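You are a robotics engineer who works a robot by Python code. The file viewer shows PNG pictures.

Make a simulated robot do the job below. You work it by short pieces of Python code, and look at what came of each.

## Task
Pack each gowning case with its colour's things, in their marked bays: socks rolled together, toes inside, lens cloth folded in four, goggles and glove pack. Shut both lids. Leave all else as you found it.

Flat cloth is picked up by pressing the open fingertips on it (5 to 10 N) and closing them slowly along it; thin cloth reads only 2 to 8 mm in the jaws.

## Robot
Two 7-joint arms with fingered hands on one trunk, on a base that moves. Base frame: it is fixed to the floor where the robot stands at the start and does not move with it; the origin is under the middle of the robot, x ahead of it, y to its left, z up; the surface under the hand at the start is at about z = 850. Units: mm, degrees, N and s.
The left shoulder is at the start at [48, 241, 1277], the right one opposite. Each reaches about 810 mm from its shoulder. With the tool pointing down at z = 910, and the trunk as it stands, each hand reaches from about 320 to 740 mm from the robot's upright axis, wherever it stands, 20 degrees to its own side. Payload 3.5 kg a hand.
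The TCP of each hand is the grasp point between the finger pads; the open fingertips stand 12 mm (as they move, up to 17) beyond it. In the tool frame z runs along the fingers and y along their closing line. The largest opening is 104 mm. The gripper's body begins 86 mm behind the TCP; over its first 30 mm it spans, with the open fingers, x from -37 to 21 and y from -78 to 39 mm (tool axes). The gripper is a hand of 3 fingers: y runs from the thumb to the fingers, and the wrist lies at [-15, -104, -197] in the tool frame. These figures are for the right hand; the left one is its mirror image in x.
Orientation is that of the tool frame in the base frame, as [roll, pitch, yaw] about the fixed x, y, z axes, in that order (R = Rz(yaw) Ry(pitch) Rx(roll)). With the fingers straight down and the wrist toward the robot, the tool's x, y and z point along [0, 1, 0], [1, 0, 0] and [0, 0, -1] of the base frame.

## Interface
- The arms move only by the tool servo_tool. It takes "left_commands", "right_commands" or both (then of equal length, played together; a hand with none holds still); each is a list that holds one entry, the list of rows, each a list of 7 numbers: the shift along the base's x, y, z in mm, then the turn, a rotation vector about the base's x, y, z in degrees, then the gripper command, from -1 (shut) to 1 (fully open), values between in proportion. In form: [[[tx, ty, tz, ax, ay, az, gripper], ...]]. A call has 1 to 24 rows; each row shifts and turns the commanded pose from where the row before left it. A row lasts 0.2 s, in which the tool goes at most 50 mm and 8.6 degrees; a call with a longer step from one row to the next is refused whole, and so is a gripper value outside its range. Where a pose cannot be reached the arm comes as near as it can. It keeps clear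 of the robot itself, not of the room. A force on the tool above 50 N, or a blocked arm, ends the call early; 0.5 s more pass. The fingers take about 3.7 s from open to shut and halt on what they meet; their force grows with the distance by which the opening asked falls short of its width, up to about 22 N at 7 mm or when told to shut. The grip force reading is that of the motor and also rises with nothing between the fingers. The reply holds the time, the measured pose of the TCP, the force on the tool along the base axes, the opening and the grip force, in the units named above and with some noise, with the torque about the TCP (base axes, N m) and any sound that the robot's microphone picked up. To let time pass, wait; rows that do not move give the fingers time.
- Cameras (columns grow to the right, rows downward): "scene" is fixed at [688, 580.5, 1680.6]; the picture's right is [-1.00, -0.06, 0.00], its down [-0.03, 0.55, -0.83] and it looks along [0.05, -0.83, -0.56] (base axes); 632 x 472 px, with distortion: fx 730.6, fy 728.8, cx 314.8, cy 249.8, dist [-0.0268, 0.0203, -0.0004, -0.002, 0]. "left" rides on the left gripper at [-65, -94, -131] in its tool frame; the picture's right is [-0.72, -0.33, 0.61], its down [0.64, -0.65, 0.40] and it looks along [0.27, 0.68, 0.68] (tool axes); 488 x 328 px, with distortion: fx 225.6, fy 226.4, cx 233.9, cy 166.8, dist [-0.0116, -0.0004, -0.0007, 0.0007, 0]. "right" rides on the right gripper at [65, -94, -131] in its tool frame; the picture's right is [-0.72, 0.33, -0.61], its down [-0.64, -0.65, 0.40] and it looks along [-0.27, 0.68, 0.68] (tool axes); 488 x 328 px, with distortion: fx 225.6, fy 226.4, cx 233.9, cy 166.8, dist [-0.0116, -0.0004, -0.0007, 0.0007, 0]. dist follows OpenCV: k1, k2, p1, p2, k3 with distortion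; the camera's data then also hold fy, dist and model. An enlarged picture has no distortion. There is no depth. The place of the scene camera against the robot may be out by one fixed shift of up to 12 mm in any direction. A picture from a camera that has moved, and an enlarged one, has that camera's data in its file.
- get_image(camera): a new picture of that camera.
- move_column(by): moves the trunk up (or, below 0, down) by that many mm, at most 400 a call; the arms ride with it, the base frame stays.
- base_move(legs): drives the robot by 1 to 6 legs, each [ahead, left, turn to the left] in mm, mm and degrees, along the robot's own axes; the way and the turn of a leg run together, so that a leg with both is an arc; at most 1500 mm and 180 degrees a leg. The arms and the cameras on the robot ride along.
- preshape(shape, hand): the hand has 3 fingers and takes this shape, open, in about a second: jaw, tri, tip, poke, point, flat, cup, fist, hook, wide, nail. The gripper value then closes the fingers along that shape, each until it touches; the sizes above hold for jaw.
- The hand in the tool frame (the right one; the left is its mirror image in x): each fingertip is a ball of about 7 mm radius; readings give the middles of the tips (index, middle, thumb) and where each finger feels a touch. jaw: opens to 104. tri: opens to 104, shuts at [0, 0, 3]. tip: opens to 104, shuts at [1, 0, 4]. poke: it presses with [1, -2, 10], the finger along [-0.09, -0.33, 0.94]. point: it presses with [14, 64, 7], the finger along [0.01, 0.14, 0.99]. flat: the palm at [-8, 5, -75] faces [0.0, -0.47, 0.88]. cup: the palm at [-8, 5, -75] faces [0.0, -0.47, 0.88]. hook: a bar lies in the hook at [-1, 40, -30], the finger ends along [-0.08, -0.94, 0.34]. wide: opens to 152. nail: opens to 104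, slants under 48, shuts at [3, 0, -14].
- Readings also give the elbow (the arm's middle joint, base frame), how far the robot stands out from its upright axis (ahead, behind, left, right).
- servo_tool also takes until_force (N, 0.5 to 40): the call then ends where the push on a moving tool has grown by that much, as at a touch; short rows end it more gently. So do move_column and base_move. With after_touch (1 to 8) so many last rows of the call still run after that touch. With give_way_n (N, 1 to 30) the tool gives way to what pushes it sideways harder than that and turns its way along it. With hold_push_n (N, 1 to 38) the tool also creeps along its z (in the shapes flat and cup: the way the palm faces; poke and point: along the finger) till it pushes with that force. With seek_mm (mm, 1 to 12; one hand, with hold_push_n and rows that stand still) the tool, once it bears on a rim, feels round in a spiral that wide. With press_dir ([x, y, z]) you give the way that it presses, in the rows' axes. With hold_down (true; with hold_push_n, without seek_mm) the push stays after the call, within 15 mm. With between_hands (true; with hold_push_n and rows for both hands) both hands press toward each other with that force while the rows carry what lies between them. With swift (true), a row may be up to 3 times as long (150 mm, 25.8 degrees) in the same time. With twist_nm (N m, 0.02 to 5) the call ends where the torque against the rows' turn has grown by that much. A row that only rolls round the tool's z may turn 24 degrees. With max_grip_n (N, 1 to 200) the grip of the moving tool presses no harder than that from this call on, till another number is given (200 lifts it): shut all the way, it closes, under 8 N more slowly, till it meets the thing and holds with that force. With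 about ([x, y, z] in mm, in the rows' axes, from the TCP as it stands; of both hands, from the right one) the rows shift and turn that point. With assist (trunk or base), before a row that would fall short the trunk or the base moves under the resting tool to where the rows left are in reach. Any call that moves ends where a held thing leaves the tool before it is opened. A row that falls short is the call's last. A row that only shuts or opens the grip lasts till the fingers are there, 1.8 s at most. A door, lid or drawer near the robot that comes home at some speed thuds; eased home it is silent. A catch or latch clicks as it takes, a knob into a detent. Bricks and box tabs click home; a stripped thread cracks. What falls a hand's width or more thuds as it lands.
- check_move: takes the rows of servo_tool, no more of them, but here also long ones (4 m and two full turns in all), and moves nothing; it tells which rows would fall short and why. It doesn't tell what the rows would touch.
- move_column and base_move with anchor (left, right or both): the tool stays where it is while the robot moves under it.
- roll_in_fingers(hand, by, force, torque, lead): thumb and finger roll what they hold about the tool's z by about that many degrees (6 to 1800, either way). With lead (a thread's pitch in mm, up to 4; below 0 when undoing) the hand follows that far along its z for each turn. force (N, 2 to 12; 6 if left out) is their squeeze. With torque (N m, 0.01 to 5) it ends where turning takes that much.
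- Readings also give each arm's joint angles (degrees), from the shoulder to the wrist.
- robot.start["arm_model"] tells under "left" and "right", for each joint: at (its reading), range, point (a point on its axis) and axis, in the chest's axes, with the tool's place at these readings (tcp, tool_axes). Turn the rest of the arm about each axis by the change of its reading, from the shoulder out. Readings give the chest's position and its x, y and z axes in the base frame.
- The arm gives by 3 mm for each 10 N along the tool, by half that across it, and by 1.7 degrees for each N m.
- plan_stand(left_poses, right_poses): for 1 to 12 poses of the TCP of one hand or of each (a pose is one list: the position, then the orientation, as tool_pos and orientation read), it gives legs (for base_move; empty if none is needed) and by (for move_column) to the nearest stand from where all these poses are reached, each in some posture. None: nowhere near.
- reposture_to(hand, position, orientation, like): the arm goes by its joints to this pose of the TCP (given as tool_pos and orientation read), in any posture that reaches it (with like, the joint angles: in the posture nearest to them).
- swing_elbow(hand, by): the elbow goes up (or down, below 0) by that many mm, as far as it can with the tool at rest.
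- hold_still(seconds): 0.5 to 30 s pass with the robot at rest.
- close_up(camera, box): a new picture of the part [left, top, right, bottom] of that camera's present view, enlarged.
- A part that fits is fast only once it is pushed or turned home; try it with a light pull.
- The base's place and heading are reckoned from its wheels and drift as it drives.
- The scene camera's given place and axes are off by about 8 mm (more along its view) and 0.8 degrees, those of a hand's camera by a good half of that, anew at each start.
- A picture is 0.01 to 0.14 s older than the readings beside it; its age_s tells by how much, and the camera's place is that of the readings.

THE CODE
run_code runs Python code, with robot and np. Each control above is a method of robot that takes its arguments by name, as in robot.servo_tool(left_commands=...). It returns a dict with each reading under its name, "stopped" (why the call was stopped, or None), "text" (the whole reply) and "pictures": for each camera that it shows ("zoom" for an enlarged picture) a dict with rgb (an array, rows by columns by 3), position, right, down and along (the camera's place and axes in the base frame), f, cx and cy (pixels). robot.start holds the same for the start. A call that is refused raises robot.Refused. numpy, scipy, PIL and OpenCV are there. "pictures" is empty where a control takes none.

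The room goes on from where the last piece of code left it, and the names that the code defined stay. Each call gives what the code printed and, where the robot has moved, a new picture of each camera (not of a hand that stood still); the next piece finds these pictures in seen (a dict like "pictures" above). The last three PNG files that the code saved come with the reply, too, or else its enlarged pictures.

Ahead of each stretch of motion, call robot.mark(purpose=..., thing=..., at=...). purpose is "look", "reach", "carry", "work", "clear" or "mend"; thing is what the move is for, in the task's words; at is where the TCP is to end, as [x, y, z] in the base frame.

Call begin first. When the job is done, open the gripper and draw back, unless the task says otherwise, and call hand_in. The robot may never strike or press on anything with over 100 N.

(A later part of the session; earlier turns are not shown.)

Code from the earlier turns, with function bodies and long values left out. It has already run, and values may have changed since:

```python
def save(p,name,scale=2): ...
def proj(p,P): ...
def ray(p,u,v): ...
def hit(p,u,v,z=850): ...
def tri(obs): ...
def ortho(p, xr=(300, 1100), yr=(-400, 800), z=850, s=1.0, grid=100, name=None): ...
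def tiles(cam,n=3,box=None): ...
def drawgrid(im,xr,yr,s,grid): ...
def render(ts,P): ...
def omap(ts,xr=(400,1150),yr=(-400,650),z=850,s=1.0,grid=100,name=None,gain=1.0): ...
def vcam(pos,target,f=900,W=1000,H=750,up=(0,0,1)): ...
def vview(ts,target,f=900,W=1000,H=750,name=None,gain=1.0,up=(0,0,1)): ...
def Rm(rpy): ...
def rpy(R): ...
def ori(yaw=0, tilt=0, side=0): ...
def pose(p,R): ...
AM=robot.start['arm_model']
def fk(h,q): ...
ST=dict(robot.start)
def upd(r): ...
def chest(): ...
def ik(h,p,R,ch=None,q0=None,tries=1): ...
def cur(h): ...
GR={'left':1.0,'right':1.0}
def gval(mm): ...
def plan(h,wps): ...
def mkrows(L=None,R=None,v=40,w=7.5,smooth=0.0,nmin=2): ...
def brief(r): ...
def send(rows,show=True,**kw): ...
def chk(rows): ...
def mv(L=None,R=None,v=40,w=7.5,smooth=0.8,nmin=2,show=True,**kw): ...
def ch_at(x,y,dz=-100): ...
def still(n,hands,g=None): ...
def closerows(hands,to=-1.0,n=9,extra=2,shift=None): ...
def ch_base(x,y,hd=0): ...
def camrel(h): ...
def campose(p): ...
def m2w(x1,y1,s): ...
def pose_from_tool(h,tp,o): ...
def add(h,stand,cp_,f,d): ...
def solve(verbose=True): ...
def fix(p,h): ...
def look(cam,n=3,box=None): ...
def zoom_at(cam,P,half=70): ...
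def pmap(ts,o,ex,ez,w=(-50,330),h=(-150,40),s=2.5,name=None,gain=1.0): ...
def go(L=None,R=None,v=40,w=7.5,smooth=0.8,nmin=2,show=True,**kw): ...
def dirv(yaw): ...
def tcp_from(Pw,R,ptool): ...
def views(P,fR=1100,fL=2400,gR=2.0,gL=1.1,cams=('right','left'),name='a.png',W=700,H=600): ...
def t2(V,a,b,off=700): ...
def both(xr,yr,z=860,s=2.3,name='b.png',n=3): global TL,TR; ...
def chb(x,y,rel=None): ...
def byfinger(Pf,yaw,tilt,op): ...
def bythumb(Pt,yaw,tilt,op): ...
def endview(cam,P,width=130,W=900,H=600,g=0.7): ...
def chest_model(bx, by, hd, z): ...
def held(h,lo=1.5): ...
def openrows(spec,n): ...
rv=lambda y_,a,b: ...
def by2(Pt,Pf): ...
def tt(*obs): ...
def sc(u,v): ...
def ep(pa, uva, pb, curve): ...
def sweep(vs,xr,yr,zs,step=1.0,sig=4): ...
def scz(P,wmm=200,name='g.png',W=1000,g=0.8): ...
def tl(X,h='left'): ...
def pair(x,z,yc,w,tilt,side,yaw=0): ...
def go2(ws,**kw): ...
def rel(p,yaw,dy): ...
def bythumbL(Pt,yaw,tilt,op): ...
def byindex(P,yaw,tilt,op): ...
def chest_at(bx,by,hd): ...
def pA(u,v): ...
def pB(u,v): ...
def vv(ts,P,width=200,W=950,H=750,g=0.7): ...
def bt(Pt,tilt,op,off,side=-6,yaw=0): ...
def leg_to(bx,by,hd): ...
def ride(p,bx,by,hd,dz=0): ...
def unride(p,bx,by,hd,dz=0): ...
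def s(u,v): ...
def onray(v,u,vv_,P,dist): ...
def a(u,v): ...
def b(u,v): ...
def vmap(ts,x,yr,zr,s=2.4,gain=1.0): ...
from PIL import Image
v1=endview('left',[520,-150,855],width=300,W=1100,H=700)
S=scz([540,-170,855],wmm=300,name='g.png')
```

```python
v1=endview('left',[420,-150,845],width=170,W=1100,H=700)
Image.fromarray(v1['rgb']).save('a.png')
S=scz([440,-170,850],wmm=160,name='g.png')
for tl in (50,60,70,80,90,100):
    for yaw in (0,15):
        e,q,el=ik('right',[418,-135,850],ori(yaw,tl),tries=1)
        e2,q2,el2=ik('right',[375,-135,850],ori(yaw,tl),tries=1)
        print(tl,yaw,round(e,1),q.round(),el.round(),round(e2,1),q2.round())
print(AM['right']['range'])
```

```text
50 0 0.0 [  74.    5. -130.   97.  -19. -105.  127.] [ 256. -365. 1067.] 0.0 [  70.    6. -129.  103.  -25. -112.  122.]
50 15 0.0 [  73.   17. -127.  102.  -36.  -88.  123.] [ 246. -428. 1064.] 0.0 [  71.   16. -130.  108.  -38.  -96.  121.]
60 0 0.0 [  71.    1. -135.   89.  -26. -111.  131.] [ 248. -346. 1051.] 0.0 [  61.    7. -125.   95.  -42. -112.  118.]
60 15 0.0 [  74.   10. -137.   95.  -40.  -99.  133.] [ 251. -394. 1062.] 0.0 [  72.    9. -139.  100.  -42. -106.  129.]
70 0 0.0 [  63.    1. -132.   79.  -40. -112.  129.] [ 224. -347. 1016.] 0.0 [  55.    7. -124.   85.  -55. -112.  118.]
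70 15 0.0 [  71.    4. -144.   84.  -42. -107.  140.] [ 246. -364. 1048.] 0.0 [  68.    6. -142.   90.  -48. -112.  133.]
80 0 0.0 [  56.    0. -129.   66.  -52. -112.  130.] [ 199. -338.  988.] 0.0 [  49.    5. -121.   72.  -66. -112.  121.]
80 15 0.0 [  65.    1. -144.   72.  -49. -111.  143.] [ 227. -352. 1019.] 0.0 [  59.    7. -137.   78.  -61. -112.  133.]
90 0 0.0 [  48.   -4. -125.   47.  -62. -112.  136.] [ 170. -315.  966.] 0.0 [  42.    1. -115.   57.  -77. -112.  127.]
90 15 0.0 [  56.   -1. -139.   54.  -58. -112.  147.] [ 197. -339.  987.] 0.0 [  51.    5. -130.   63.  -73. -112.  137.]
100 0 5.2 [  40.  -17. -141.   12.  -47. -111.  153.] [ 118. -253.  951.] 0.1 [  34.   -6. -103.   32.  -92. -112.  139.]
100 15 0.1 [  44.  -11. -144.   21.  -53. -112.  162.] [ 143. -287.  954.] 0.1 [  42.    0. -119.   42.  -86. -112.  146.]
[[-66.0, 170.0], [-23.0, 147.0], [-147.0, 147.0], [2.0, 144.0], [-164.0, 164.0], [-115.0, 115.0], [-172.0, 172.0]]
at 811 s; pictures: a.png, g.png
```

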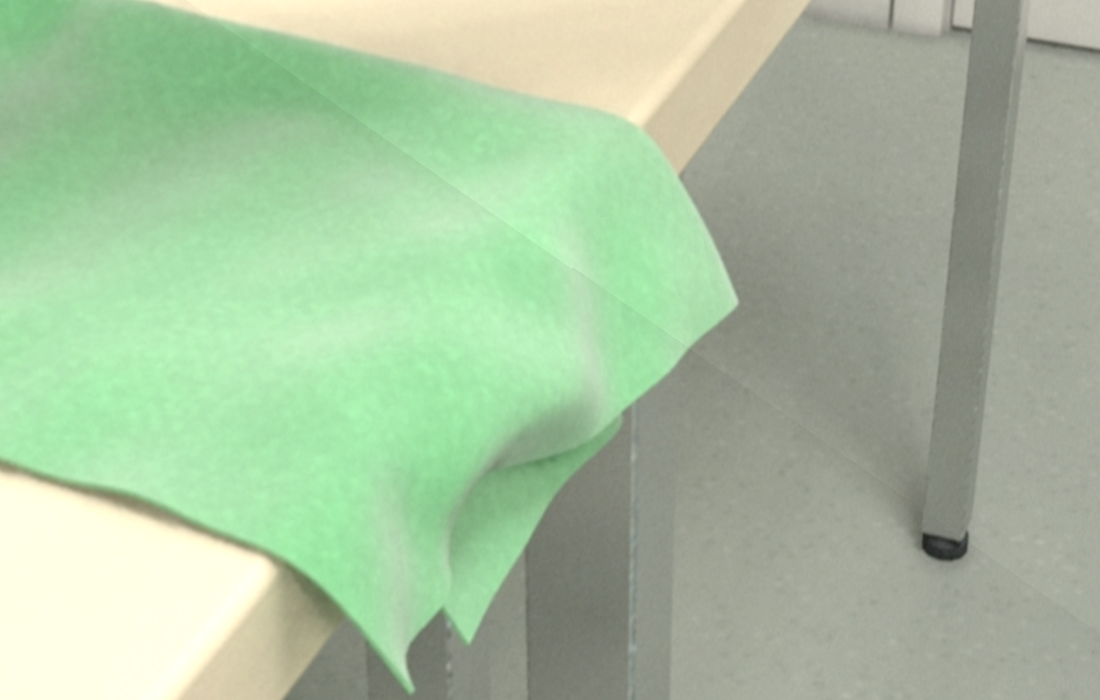

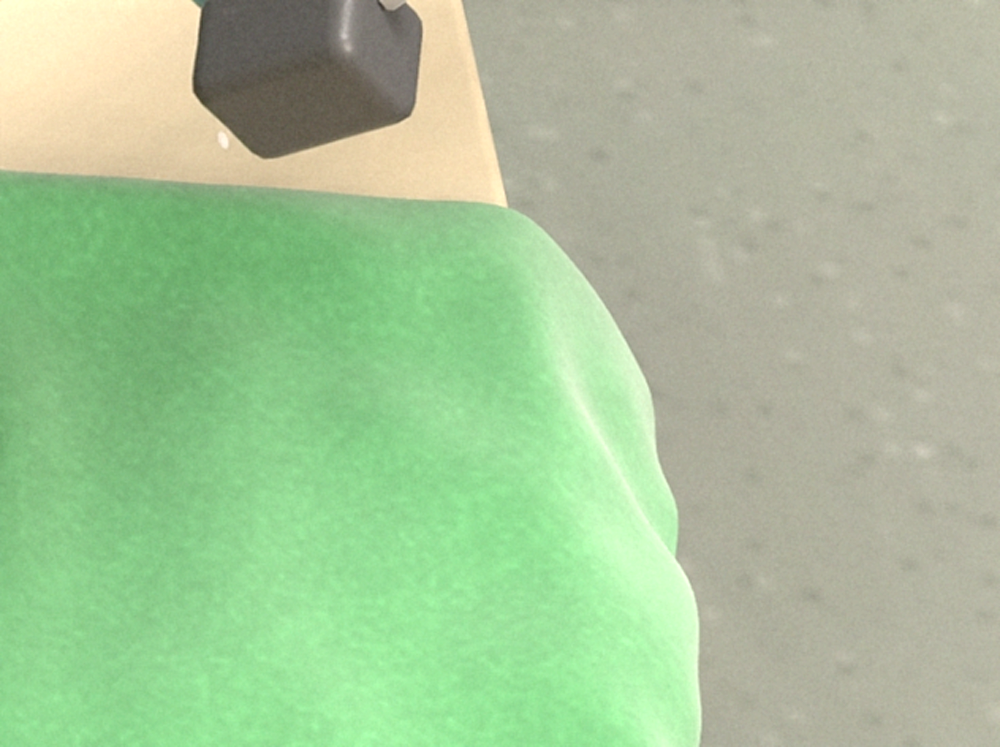

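```python
robot.mark(purpose="reach", thing="green lens cloth", at=[378,-140,846])
W=[(np.array([606,-160,895.]),ori(0,4),38),(np.array([510,-152,915.]),ori(4,32),42),(np.array([405,-143,897.]),ori(8,60),46),(np.array([378,-140,846.]),ori(8,70),46)]
r=go(R=W,v=35,w=7)
vs=views([415,-150,842],W=750,H=600)
```

```text
t=813.9 stop=None
  L p=[440.6, 69.7, 960.3] o=[156.1, 0.0, 42.0] F=[0.1, -1.3, -0.9] open=27.1 gf=0.1 q=[89, 67, -100, 112, 81, -13, -1]
  R p=[377.4, -139.7, 846.7] o=[110.2, -0.4, 97.8] F=[-4.5, 2.5, -0.7] open=45.4 gf=0.0 q=[54, 12, -122, 87, -61, -103, 121] | right joints allow a turn about the tool's z of: [100.0, -280.0] | robot x, y, heading: [-76.7, -119.2, -0.4] | chest position: [-32.3, -118.0, 1204.7]
at 814 s; pictures: scene, right, a.png
```

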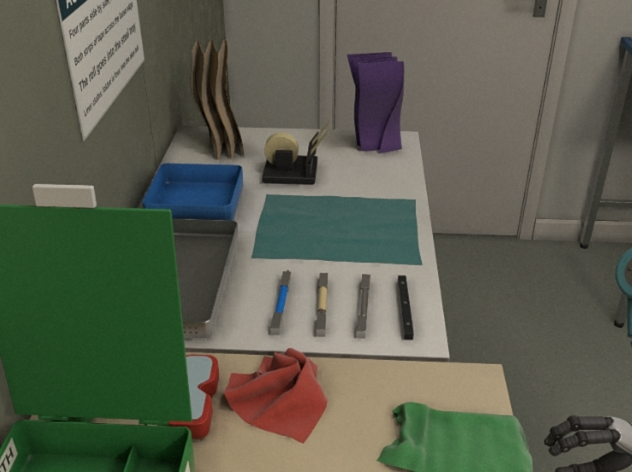

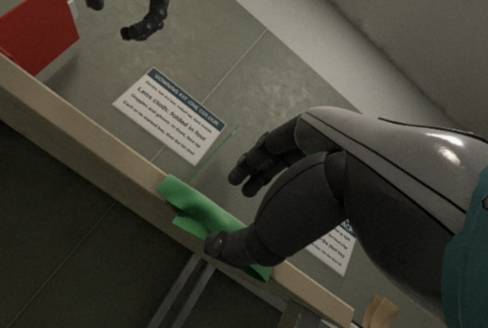

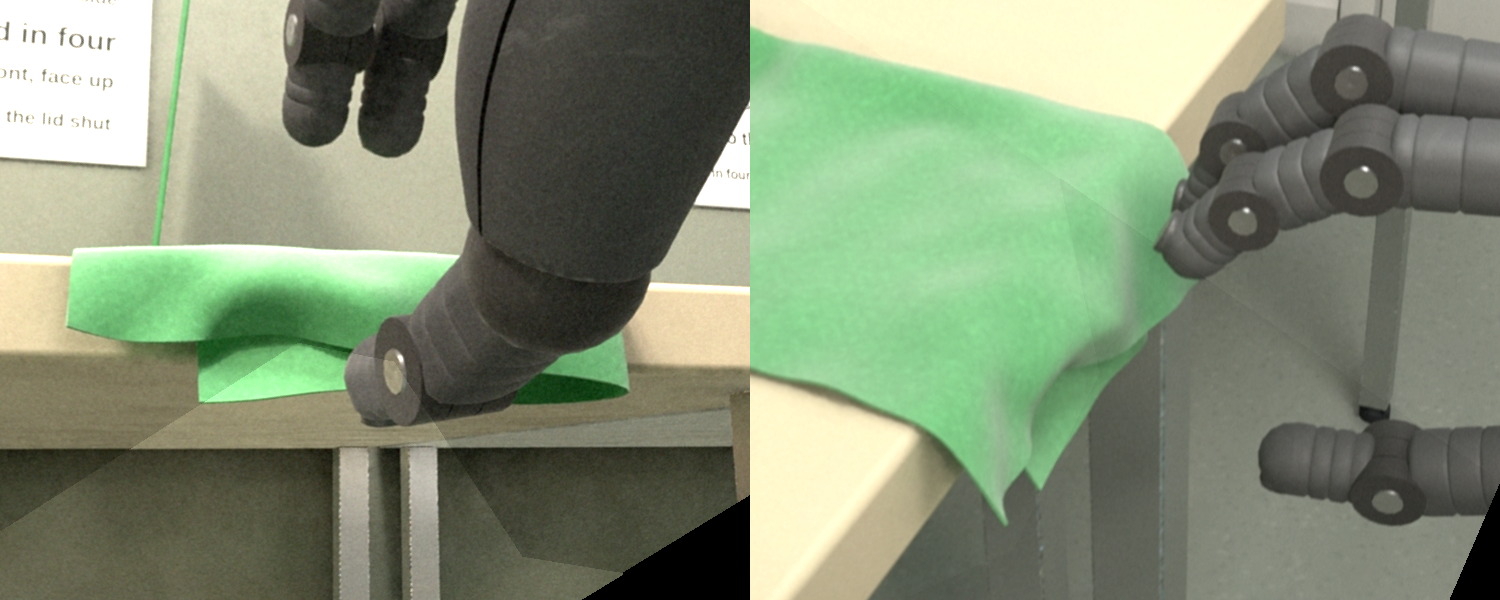

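```python
vr,vl=vs['right'],vs['left']
print('top corner',tt((vr,67,326),(vl,255,523)))
print('bottom corner',tt((vr,201,402),(vl,288,488)))
print('tube',tt((vr,628,390),(v1,737,302)))
print('top edge mid',ep(v1,(500,466),vr,[(67,326),(120,340),(200,342),(270,336),(350,348),(400,365)]))
print('top edge mid',ep(v1,(600,425),vr,[(67,326),(120,340),(200,342),(270,336),(350,348),(400,365),(450,375)]))
print('bot edge mid',ep(v1,(550,500),vr,[(201,402),(345,390),(420,390)]))
both((380,680),(-270,-40),z=853,s=2.4)
S=scz([540,-170,855],wmm=280,name='g.png')
```

```text
top corner ([413.5, -83.2, 832.1], array([1.4, 1.4]))
bottom corner ([419.4, -111.2, 817.5], array([1.5, 1.5]))
tube ([408.6, -209.4, 822.6], array([0.2, 0.2]))
top edge mid (array([ 421.6, -133.9,  833.1]), np.float64(0.06))
top edge mid (array([ 414.8, -158.5,  826.9]), np.float64(0.01))
bot edge mid (array([ 417.3, -143.6,  821.6]), np.float64(0.14))
at 814 s; pictures: b.png, g.png
```

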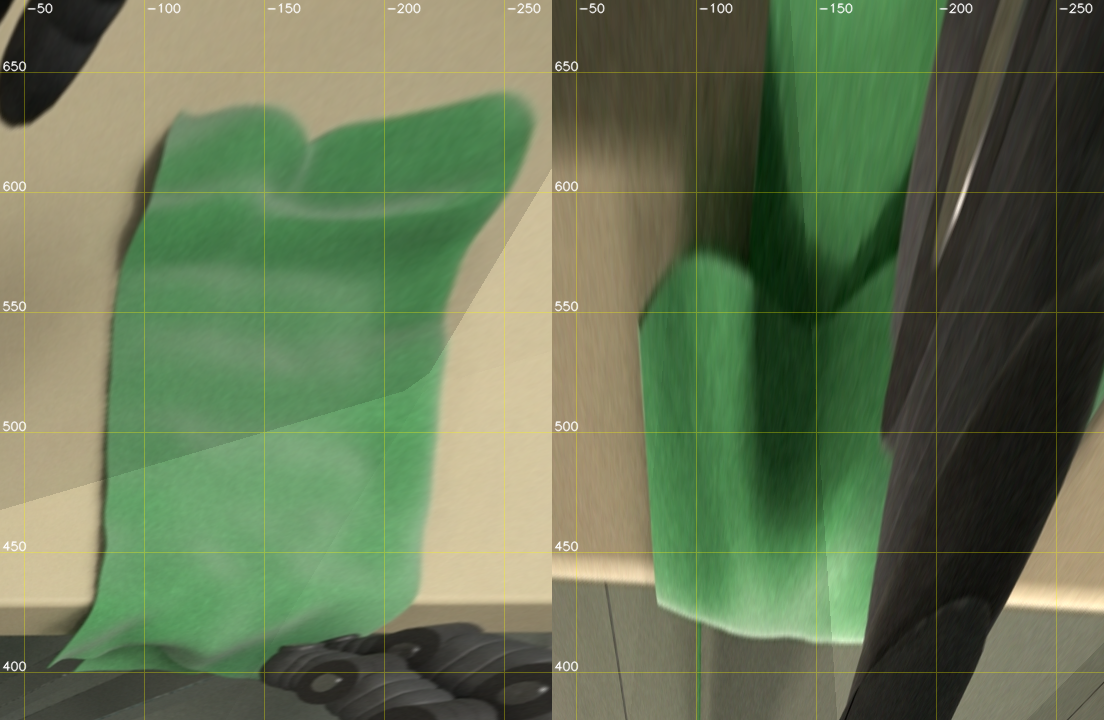

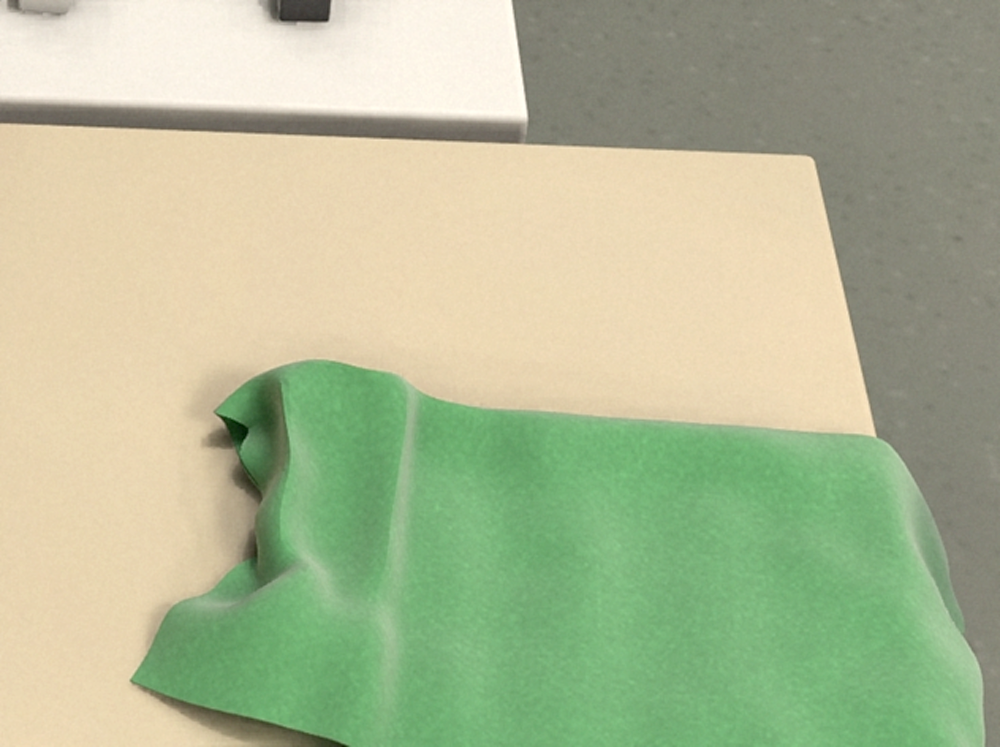

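```python
robot.mark(purpose="reach", thing="green lens cloth", at=[428,-172,832])
W=[(np.array([395,-160,838.]),ori(3,72),56),(np.array([428,-172,838.]),ori(0,72),56)]
r=go(R=W,v=14,w=4)
print(ST['right_fingertips'])
def tips(h):
    p,R=cur(h); return (p+R.apply(np.array(ST[h+'_fingertips']))).round(1)
print(tips('right'))
vs=views([420,-160,838],W=750,H=600)
```

```text
t=815.6 stop=None
  L p=[440.7, 69.6, 960.4] o=[156.1, 0.0, 42.0] F=[0.3, -1.7, -1.2] open=27.1 gf=0.0 q=[89, 67, -100, 112, 81, -13, -1]
  R p=[428.8, -172.7, 837.0] o=[108.1, 0.1, 90.5] F=[-5.3, 1.4, -0.1] open=54.4 gf=0.0 q=[48, 14, -110, 76, -65, -97, 123] | right joints allow a turn about the tool's z of: [90.0, -290.0] | robot x, y, heading: [-76.7, -119.2, -0.4] | chest position: [-32.4, -118.1, 1204.8]
[[6.4, 34.6, 3.8], [-10.5, 35.4, 4.5], [-0.2, -36.6, 2.9]]
[[ 443.1 -166.1  868.7]
 [ 444.2 -183.   869.3]
 [ 420.2 -173.   801.3]]
at 816 s; pictures: scene, right, a.png
```

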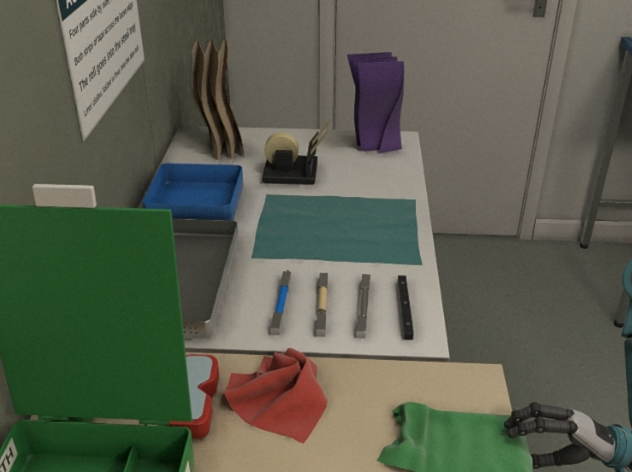

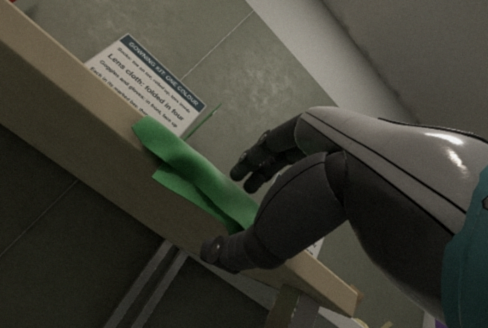

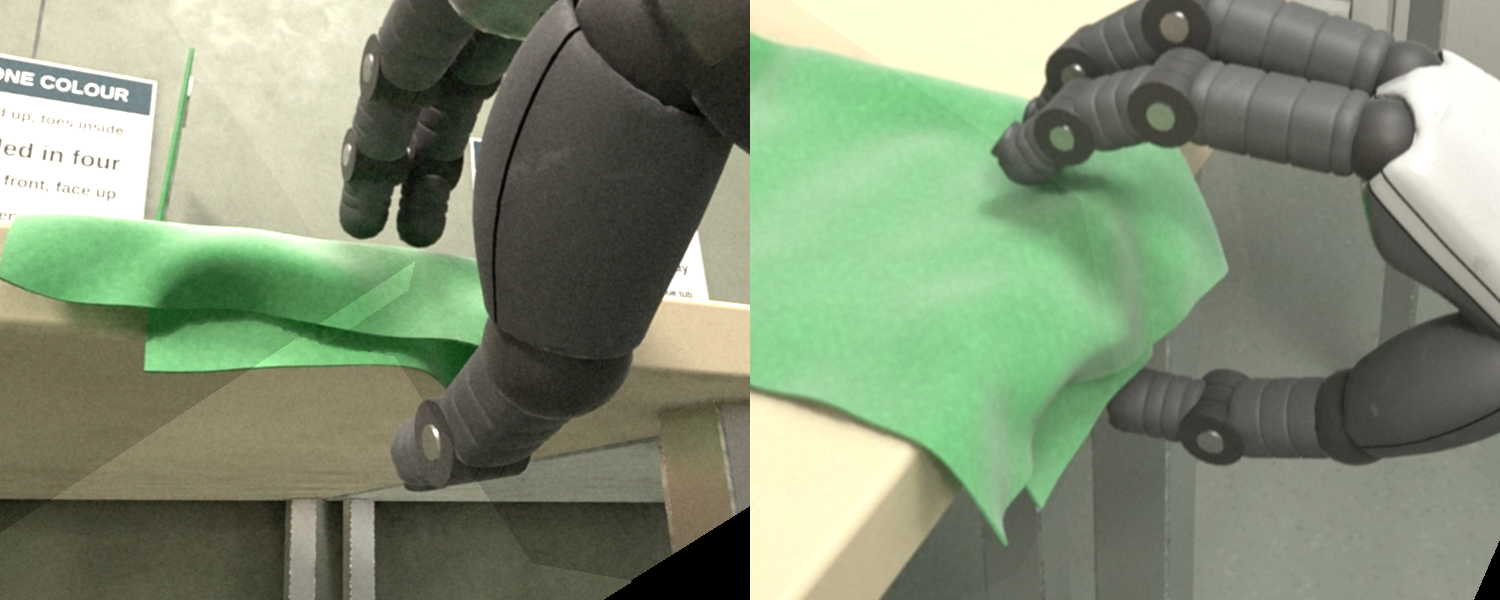

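```python
robot.mark(purpose="work", thing="green lens cloth", at=[427,-185,828])
F0=np.array(ST['right_force'])
g=GR['right']
r=send({'right':[[0,0,-3,0,0,0,g],[0,0,-3,0,0,0,g],[0,0,-2,0,0,0,g],[0,0,-1,0,0,0,g]]},until_force=3)
print(tips('right'),np.array(ST['right_force'])-F0,ST.get('right_touch'))
```

```text
t=816.6 stop=None
  L p=[440.6, 69.7, 960.3] o=[156.1, 0.0, 42.0] F=[0.1, -0.9, -1.3] open=27.1 gf=0.1 q=[89, 67, -100, 112, 81, -13, -1]
  R p=[428.8, -171.6, 828.4] o=[108.1, 0.1, 90.5] F=[-4.5, 1.4, 0.3] open=54.4 gf=0.0 q=[47, 13, -109, 73, -66, -96, 124] | right joints allow a turn about the tool's z of: [80.0, -290.0] | robot x, y, heading: [-76.7, -119.2, -0.4] | chest position: [-32.3, -117.9, 1204.8]
[[ 443.1 -165.   860.1]
 [ 444.2 -181.9  860.7]
 [ 420.2 -171.9  792.7]] [0.8 0.  0.4] [None, None, [4.0, -27.3, 12.6]]
at 817 s; pictures: scene, right
```

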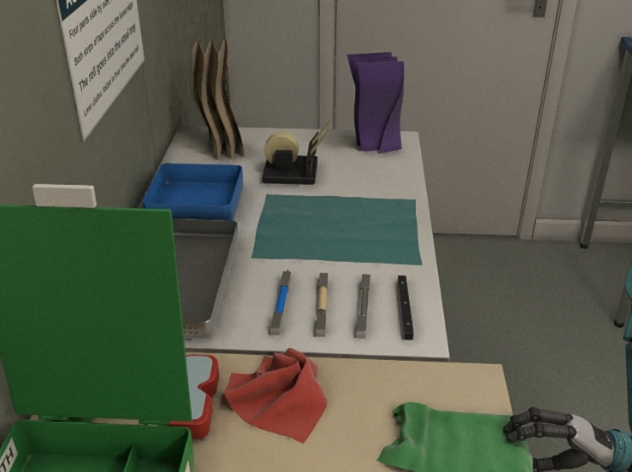

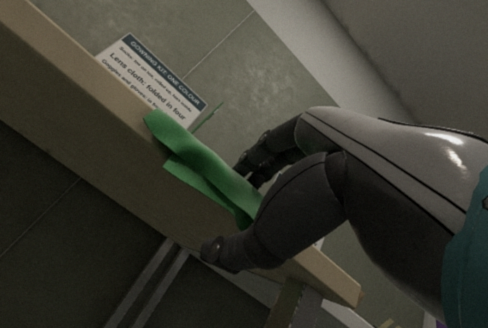

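```python
vsA=views([420,-150,838],W=750,H=600,name='a0.png')
r=send({'right':[[0,-1,-1,0,0,0,g]]+[[-0.4,-3,0,0,0,0,g]]*4})
print(tips('right'),np.array(ST['right_force'])-F0,r.get('right_touch'))
vs=views([420,-150,838],W=750,H=600)
```

```text
t=817.9 stop=None
  L p=[440.6, 69.7, 960.3] o=[156.1, 0.0, 42.0] F=[-0.1, -1.3, -1.4] open=27.1 gf=0.0 q=[89, 67, -100, 112, 81, -13, -1]
  R p=[427.0, -184.9, 827.2] o=[108.1, 0.1, 90.5] F=[-4.5, 2.3, -0.5] open=54.4 gf=0.0 q=[47, 15, -110, 75, -66, -96, 125] | right joints allow a turn about the tool's z of: [90.0, -290.0] | robot x, y, heading: [-76.7, -119.2, -0.4] | chest position: [-32.4, -118.0, 1204.8]
[[ 441.3 -178.3  858.9]
 [ 442.4 -195.2  859.5]
 [ 418.4 -185.2  791.5]] [ 0.8  0.9 -0.4] None
at 818 s; pictures: scene, right, a0.png, a.png
```

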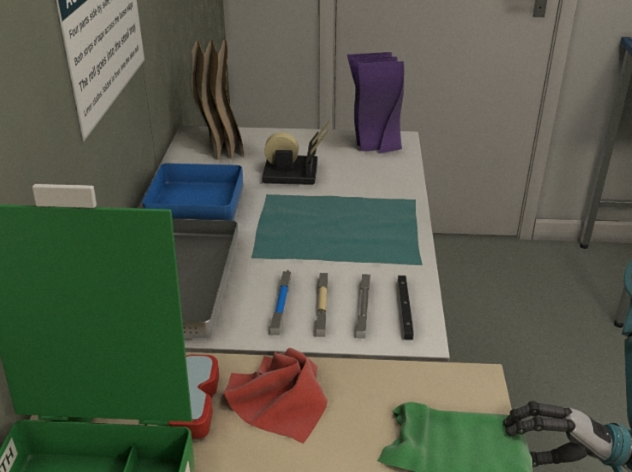

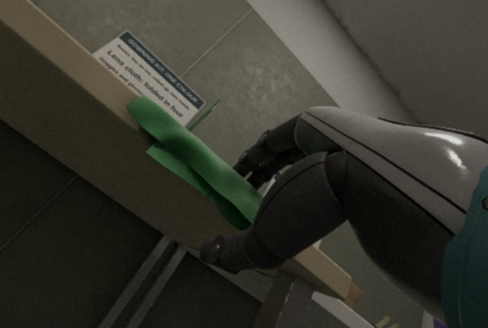

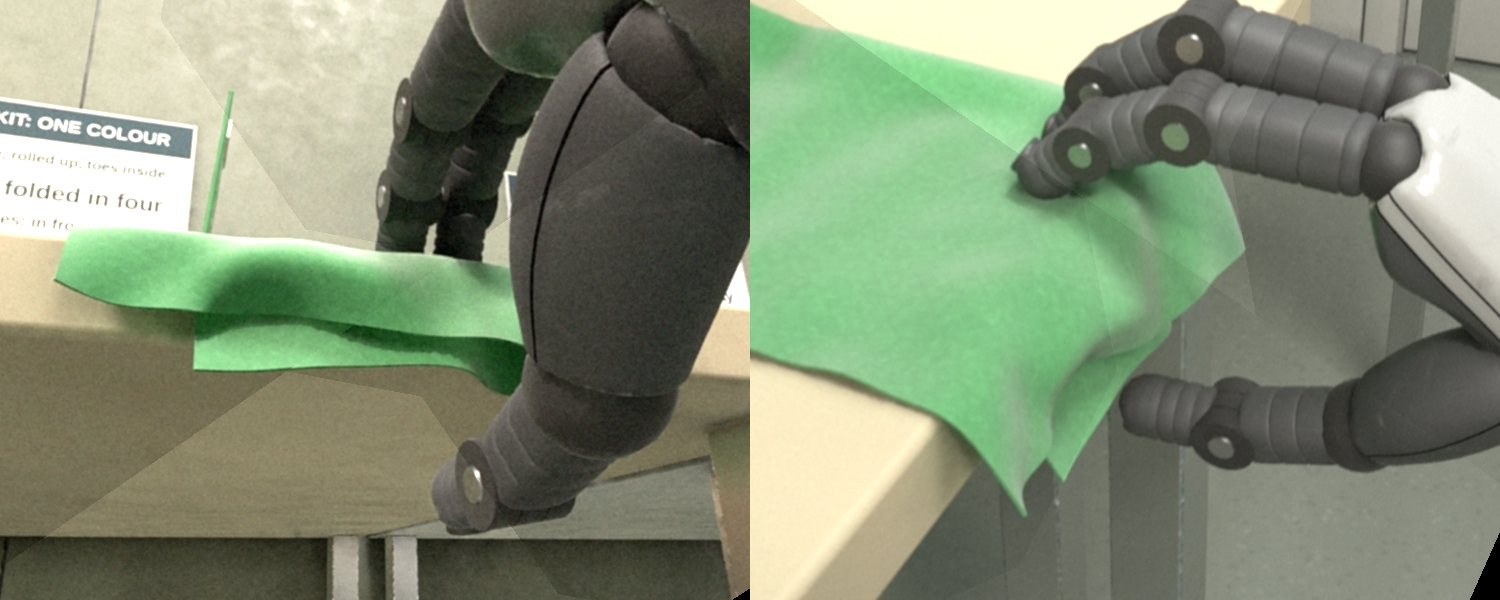

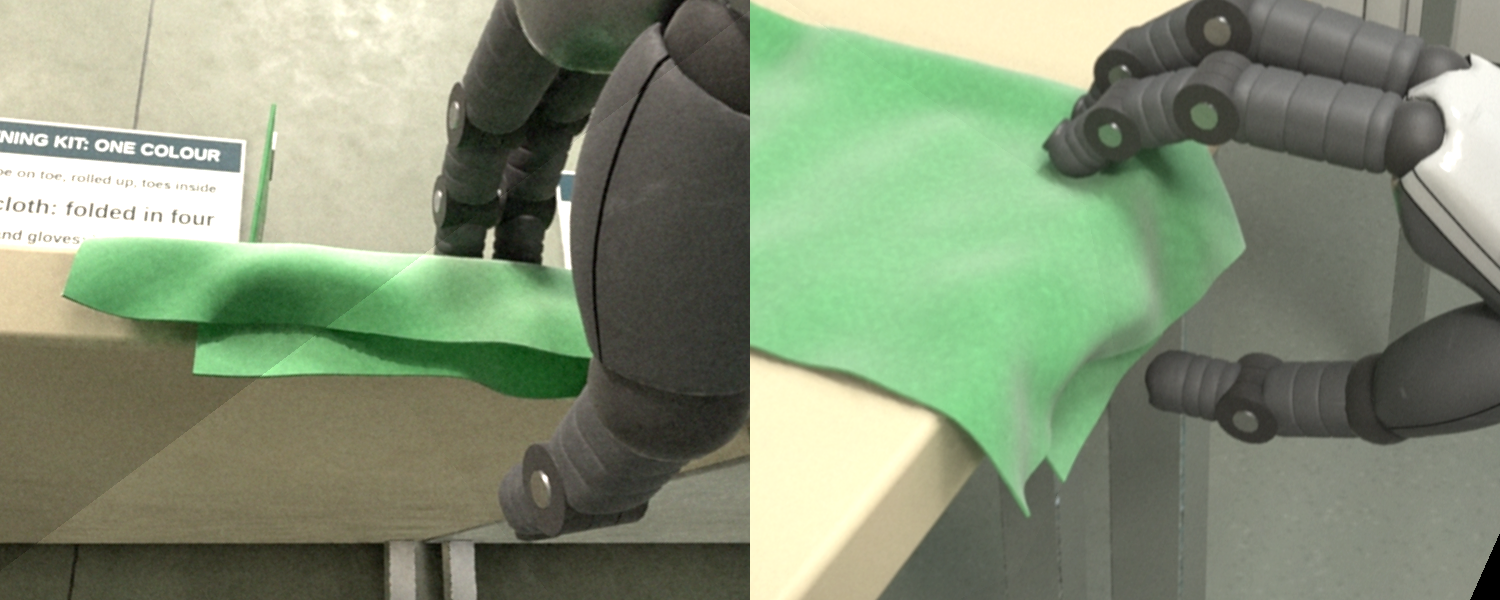

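```python
F0=np.array(ST['right_force'])
r=send({'right':[[0,0,-1.5,0,0,0,g]]*5},until_force=3)
print(tips('right'),np.array(ST['right_force'])-F0,r.get('right_touch'))
vsA=views([420,-150,838],W=750,H=600,name='a0.png')
```

```text
t=819.2 stop=stopped in row 4 (right hand): the force on the tool changed by as much as was asked; the commanded pose now lies on the row's line, as far along as the tool got
  L p=[440.5, 69.7, 960.3] o=[156.1, 0.0, 42.0] F=[-0.2, -1.0, -1.2] open=27.1 gf=0.1 q=[89, 67, -100, 112, 81, -13, -1]
  R p=[426.8, -184.7, 825.4] o=[108.0, 0.1, 90.4] F=[-4.7, 2.5, 1.8] open=56.4 gf=0.0 q=[47, 15, -109, 74, -67, -96, 125] | right joints allow a turn about the tool's z of: [90.0, -290.0] | robot x, y, heading: [-76.7, -119.2, -0.4] | chest position: [-32.6, -117.9, 1204.8] | stopped in row 4 (right hand): the force on the tool changed by as much as was asked; the commanded pose now lies on the row's line, as far along as the tool got
[[ 441.2 -177.9  858.1]
 [ 442.  -195.1  859.2]
 [ 418.3 -185.   789.7]] [-0.2  0.2  2.3] None
at 819 s; pictures: scene, a0.png
```

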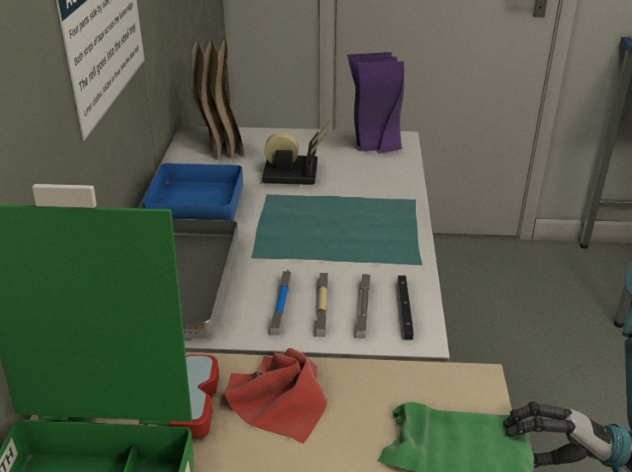

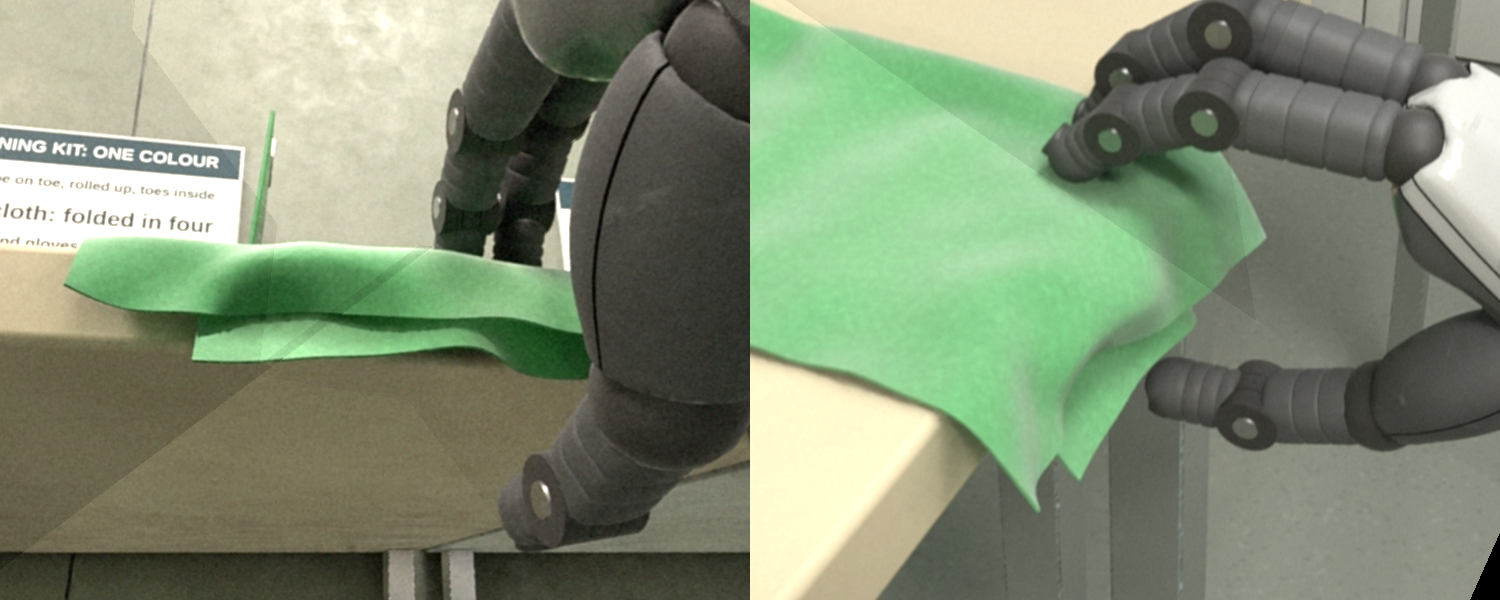

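```python
r=send({'right':[[-0.3,-2.5,0,0,0,0,g]]*4})
print(tips('right'),np.array(ST['right_force'])-F0,r.get('right_touch'))
vs=views([420,-150,838],W=750,H=600)
```

```text
t=820.6 stop=None
  L p=[440.4, 69.8, 960.4] o=[156.1, 0.0, 42.0] F=[-0.2, -1.3, -1.5] open=27.1 gf=0.0 q=[89, 67, -100, 112, 81, -13, -1]
  R p=[426.4, -194.9, 825.7] o=[107.9, 0.1, 90.0] F=[-4.7, 2.6, 3.4] open=55.6 gf=0.1 q=[47, 16, -109, 75, -67, -97, 125] | right joints allow a turn about the tool's z of: [90.0, -290.0] | robot x, y, heading: [-76.7, -119.2, -0.4] | chest position: [-32.6, -117.8, 1204.8]
[[ 441.6 -189.   856.9]
 [ 441.2 -205.8  857.6]
 [ 417.9 -195.2  790. ]] [-0.2  0.3  3.9] None
at 821 s; pictures: scene, right, a.png
```

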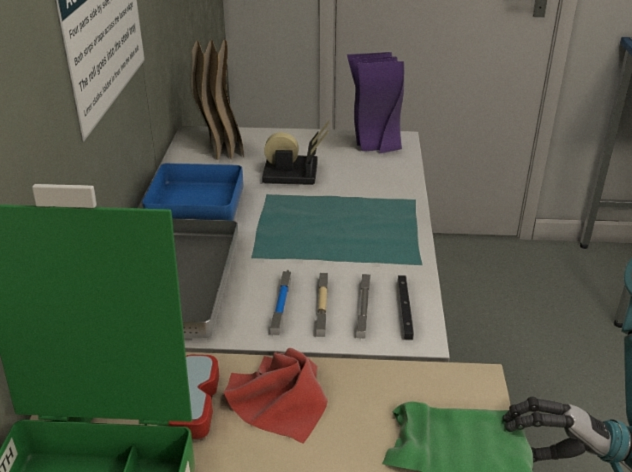

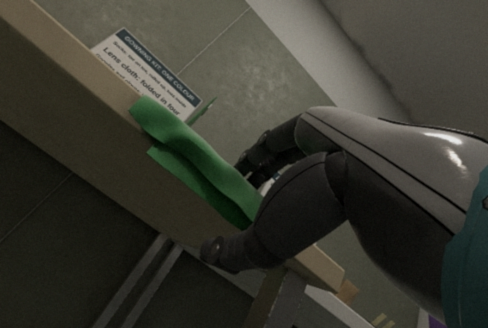

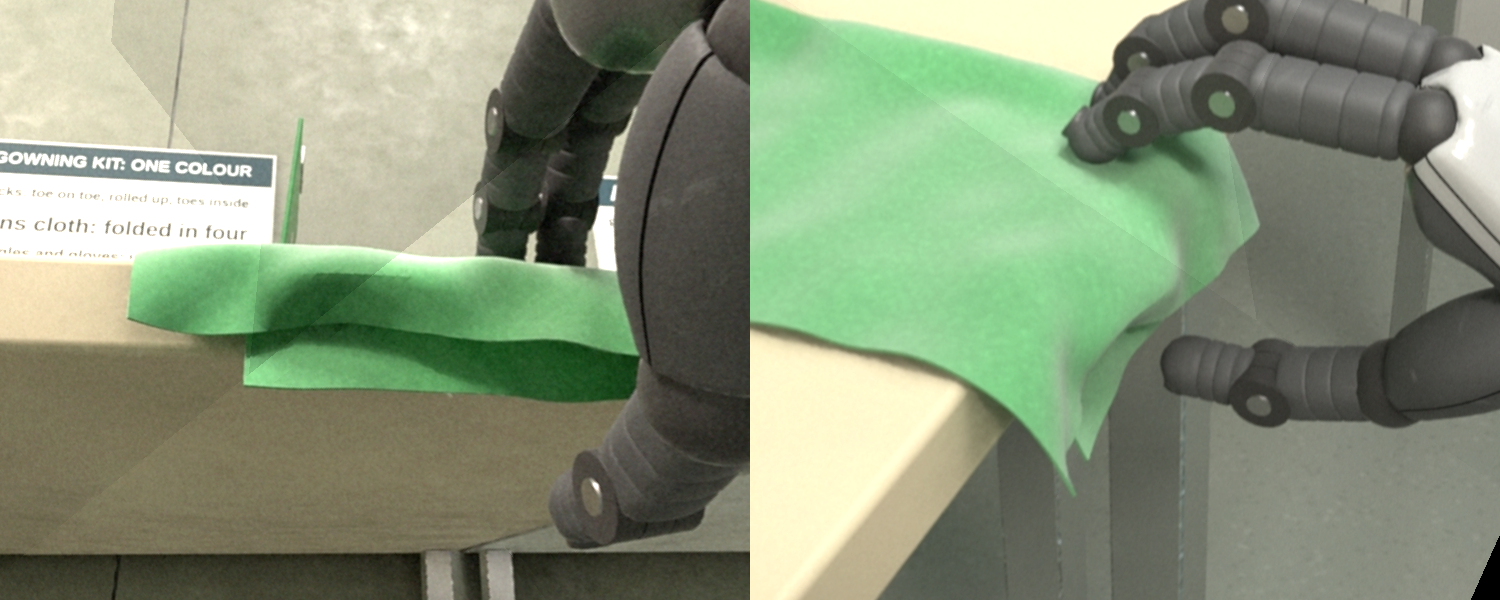

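```python
vr,vl=vs['right'],vs['left']
print('top corner',tt((vr,129,319),(vl,323,495)))
print('bottom corner',tt((vr,244,384),(vl,338,459)))
for uv in [(400,392),(430,350)]:
    print(uv, ep(vl,(uv[0]-50+0,uv[1]),vr,[(244,384),(340,388),(450,393),(540,400),(630,398)]))
S=scz([530,-170,855],wmm=280,name='g.png')
```

```text
top corner ([409.7, -98.6, 825.7], array([1.2, 1.2]))
bottom corner ([416.6, -121.7, 815.4], array([1.1, 1.1]))
(400, 392) (array([ 422.3, -140.5,  817.8]), np.float64(0.04))
(430, 350) (array([ 422.4, -158.8,  817.7]), np.float64(0.01))
at 821 s; pictures: g.png
```

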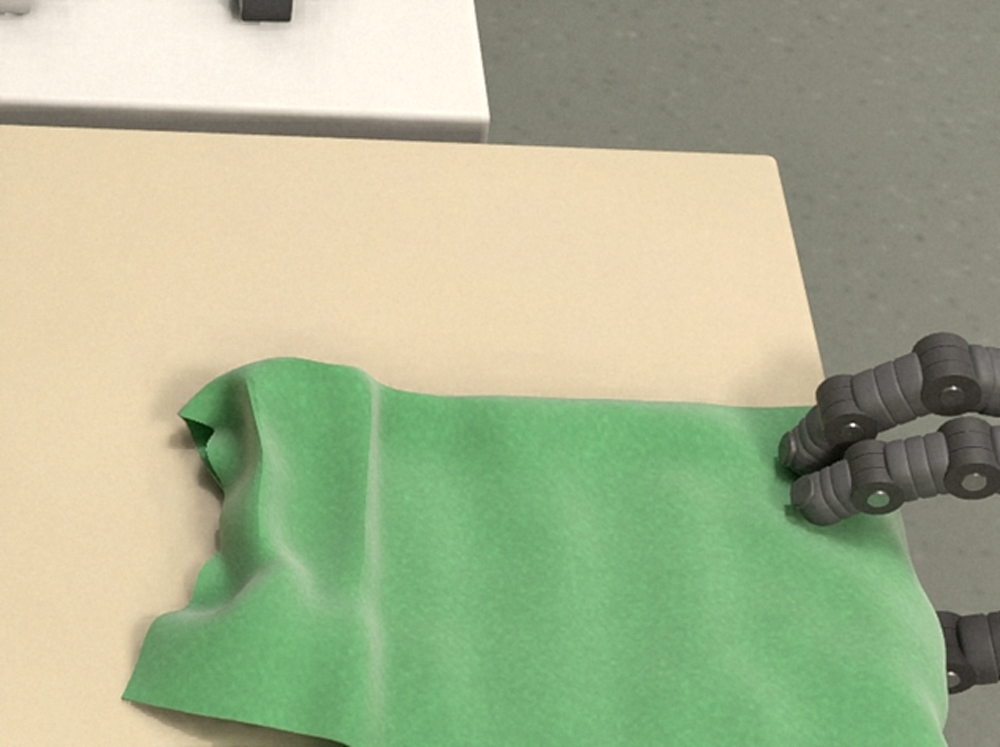

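```python
robot.mark(purpose="reach", thing="green lens cloth", at=[420,-157,865])
W=[bythumb(np.array([421,-185,800.]),0,73,55),bythumb(np.array([431,-158,810.5]),0,76,55),bythumb(np.array([421,-157,819.5]),0,77,52),bythumb(np.array([411,-157,831.]),0,78,44),bythumb(np.array([413,-157,843.]),0,78,34)]
r=go(R=W,v=8,w=3,smooth=0.4)
print(tips('right'))
vs=views([415,-155,850],W=750,H=600)
```

```text
t=823.9 stop=None
  L p=[440.6, 69.7, 960.3] o=[156.1, 0.0, 42.0] F=[-0.4, -1.3, -1.2] open=27.1 gf=0.0 q=[89, 67, -100, 112, 81, -13, -1]
  R p=[413.9, -156.4, 866.4] o=[102.4, -0.1, 90.3] F=[-5.3, 1.9, -0.5] open=33.4 gf=0.1 q=[45, 13, -104, 78, -75, -97, 118] | right joints allow a turn about the tool's z of: [80.0, -270.0] | robot x, y, heading: [-76.7, -119.2, -0.4] | chest position: [-32.5, -117.9, 1205.1]
[[ 422.9 -150.7  888.9]
 [ 422.8 -167.9  889.3]
 [ 411.4 -155.6  841.8]]
at 824 s; pictures: scene, right, a.png
```

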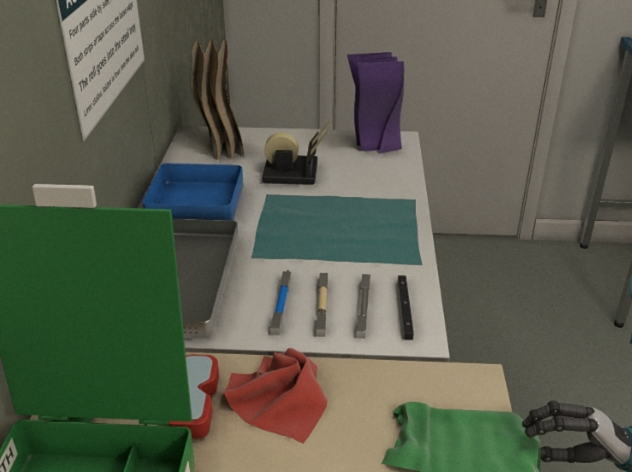

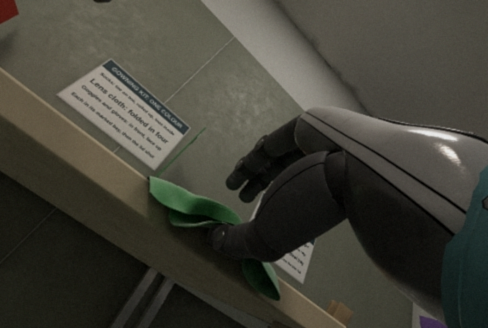

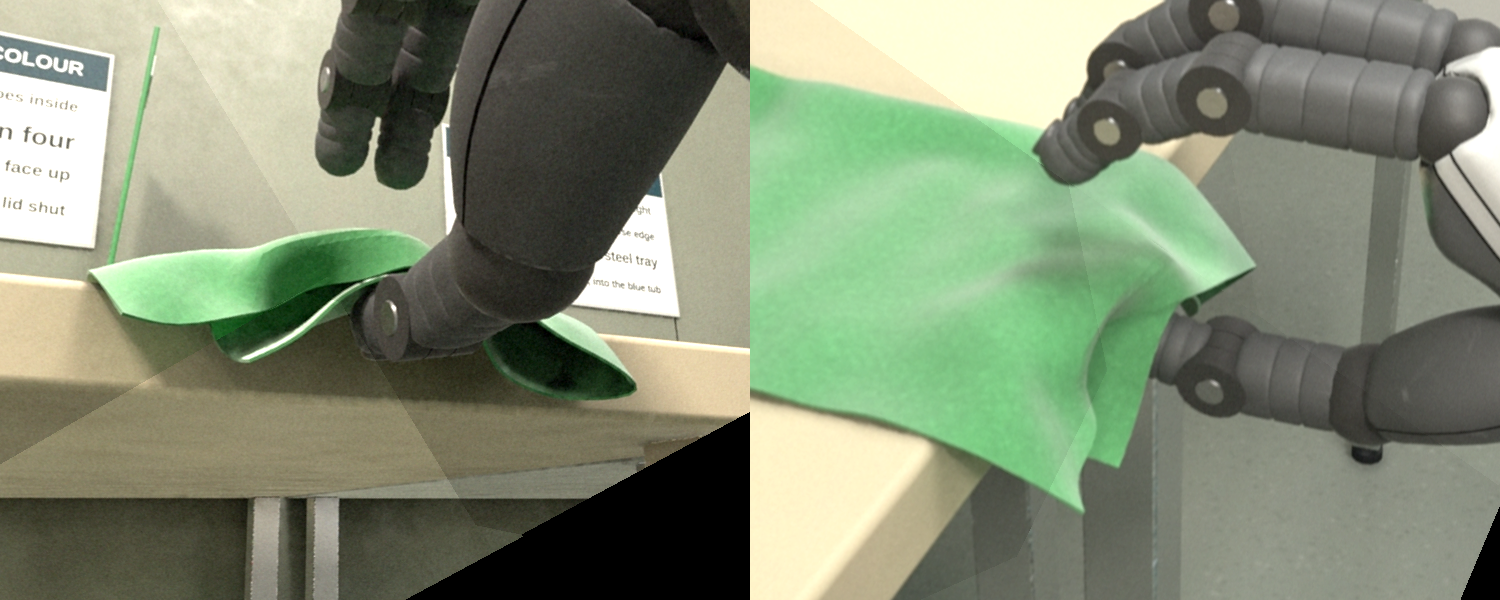

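```python
vr,vl=vs['right'],vs['left']
print(ep(vl,(424,312),vr,[(245,360),(300,335),(335,305),(370,283),(405,272)]))
print(ep(vl,(400,315),vr,[(122,314),(210,322),(270,305),(310,287),(360,280),(405,268)]))
W=[bythumb(np.array([421.5,-158,843.5]),0,78,24)]
r=go(R=W,v=4,w=3,smooth=0.4)
print(tips('right'))
vs=views([415,-155,850],W=750,H=600)
```

```text
(array([ 402.3, -152.6,  851.1]), np.float64(0.04))
(array([ 406.6, -148.7,  851.6]), np.float64(0.02))
t=825.2 stop=None
  L p=[440.6, 69.7, 960.3] o=[156.1, 0.0, 42.0] F=[-0.3, -1.6, -1.3] open=27.1 gf=0.1 q=[89, 67, -100, 112, 81, -13, -1]
  R p=[422.2, -158.7, 863.1] o=[101.9, 0.4, 89.8] F=[-5.4, 1.3, -0.1] open=25.6 gf=0.7 q=[45, 12, -104, 75, -75, -97, 119] | right joints allow a turn about the tool's z of: [80.0, -270.0] | robot x, y, heading: [-76.7, -119.2, -0.4] | chest position: [-32.4, -117.9, 1205.1]
[[ 428.3 -152.5  880.6]
 [ 429.8 -169.3  882.8]
 [ 421.2 -159.2  846.8]]
at 826 s; pictures: scene, right, a.png
```

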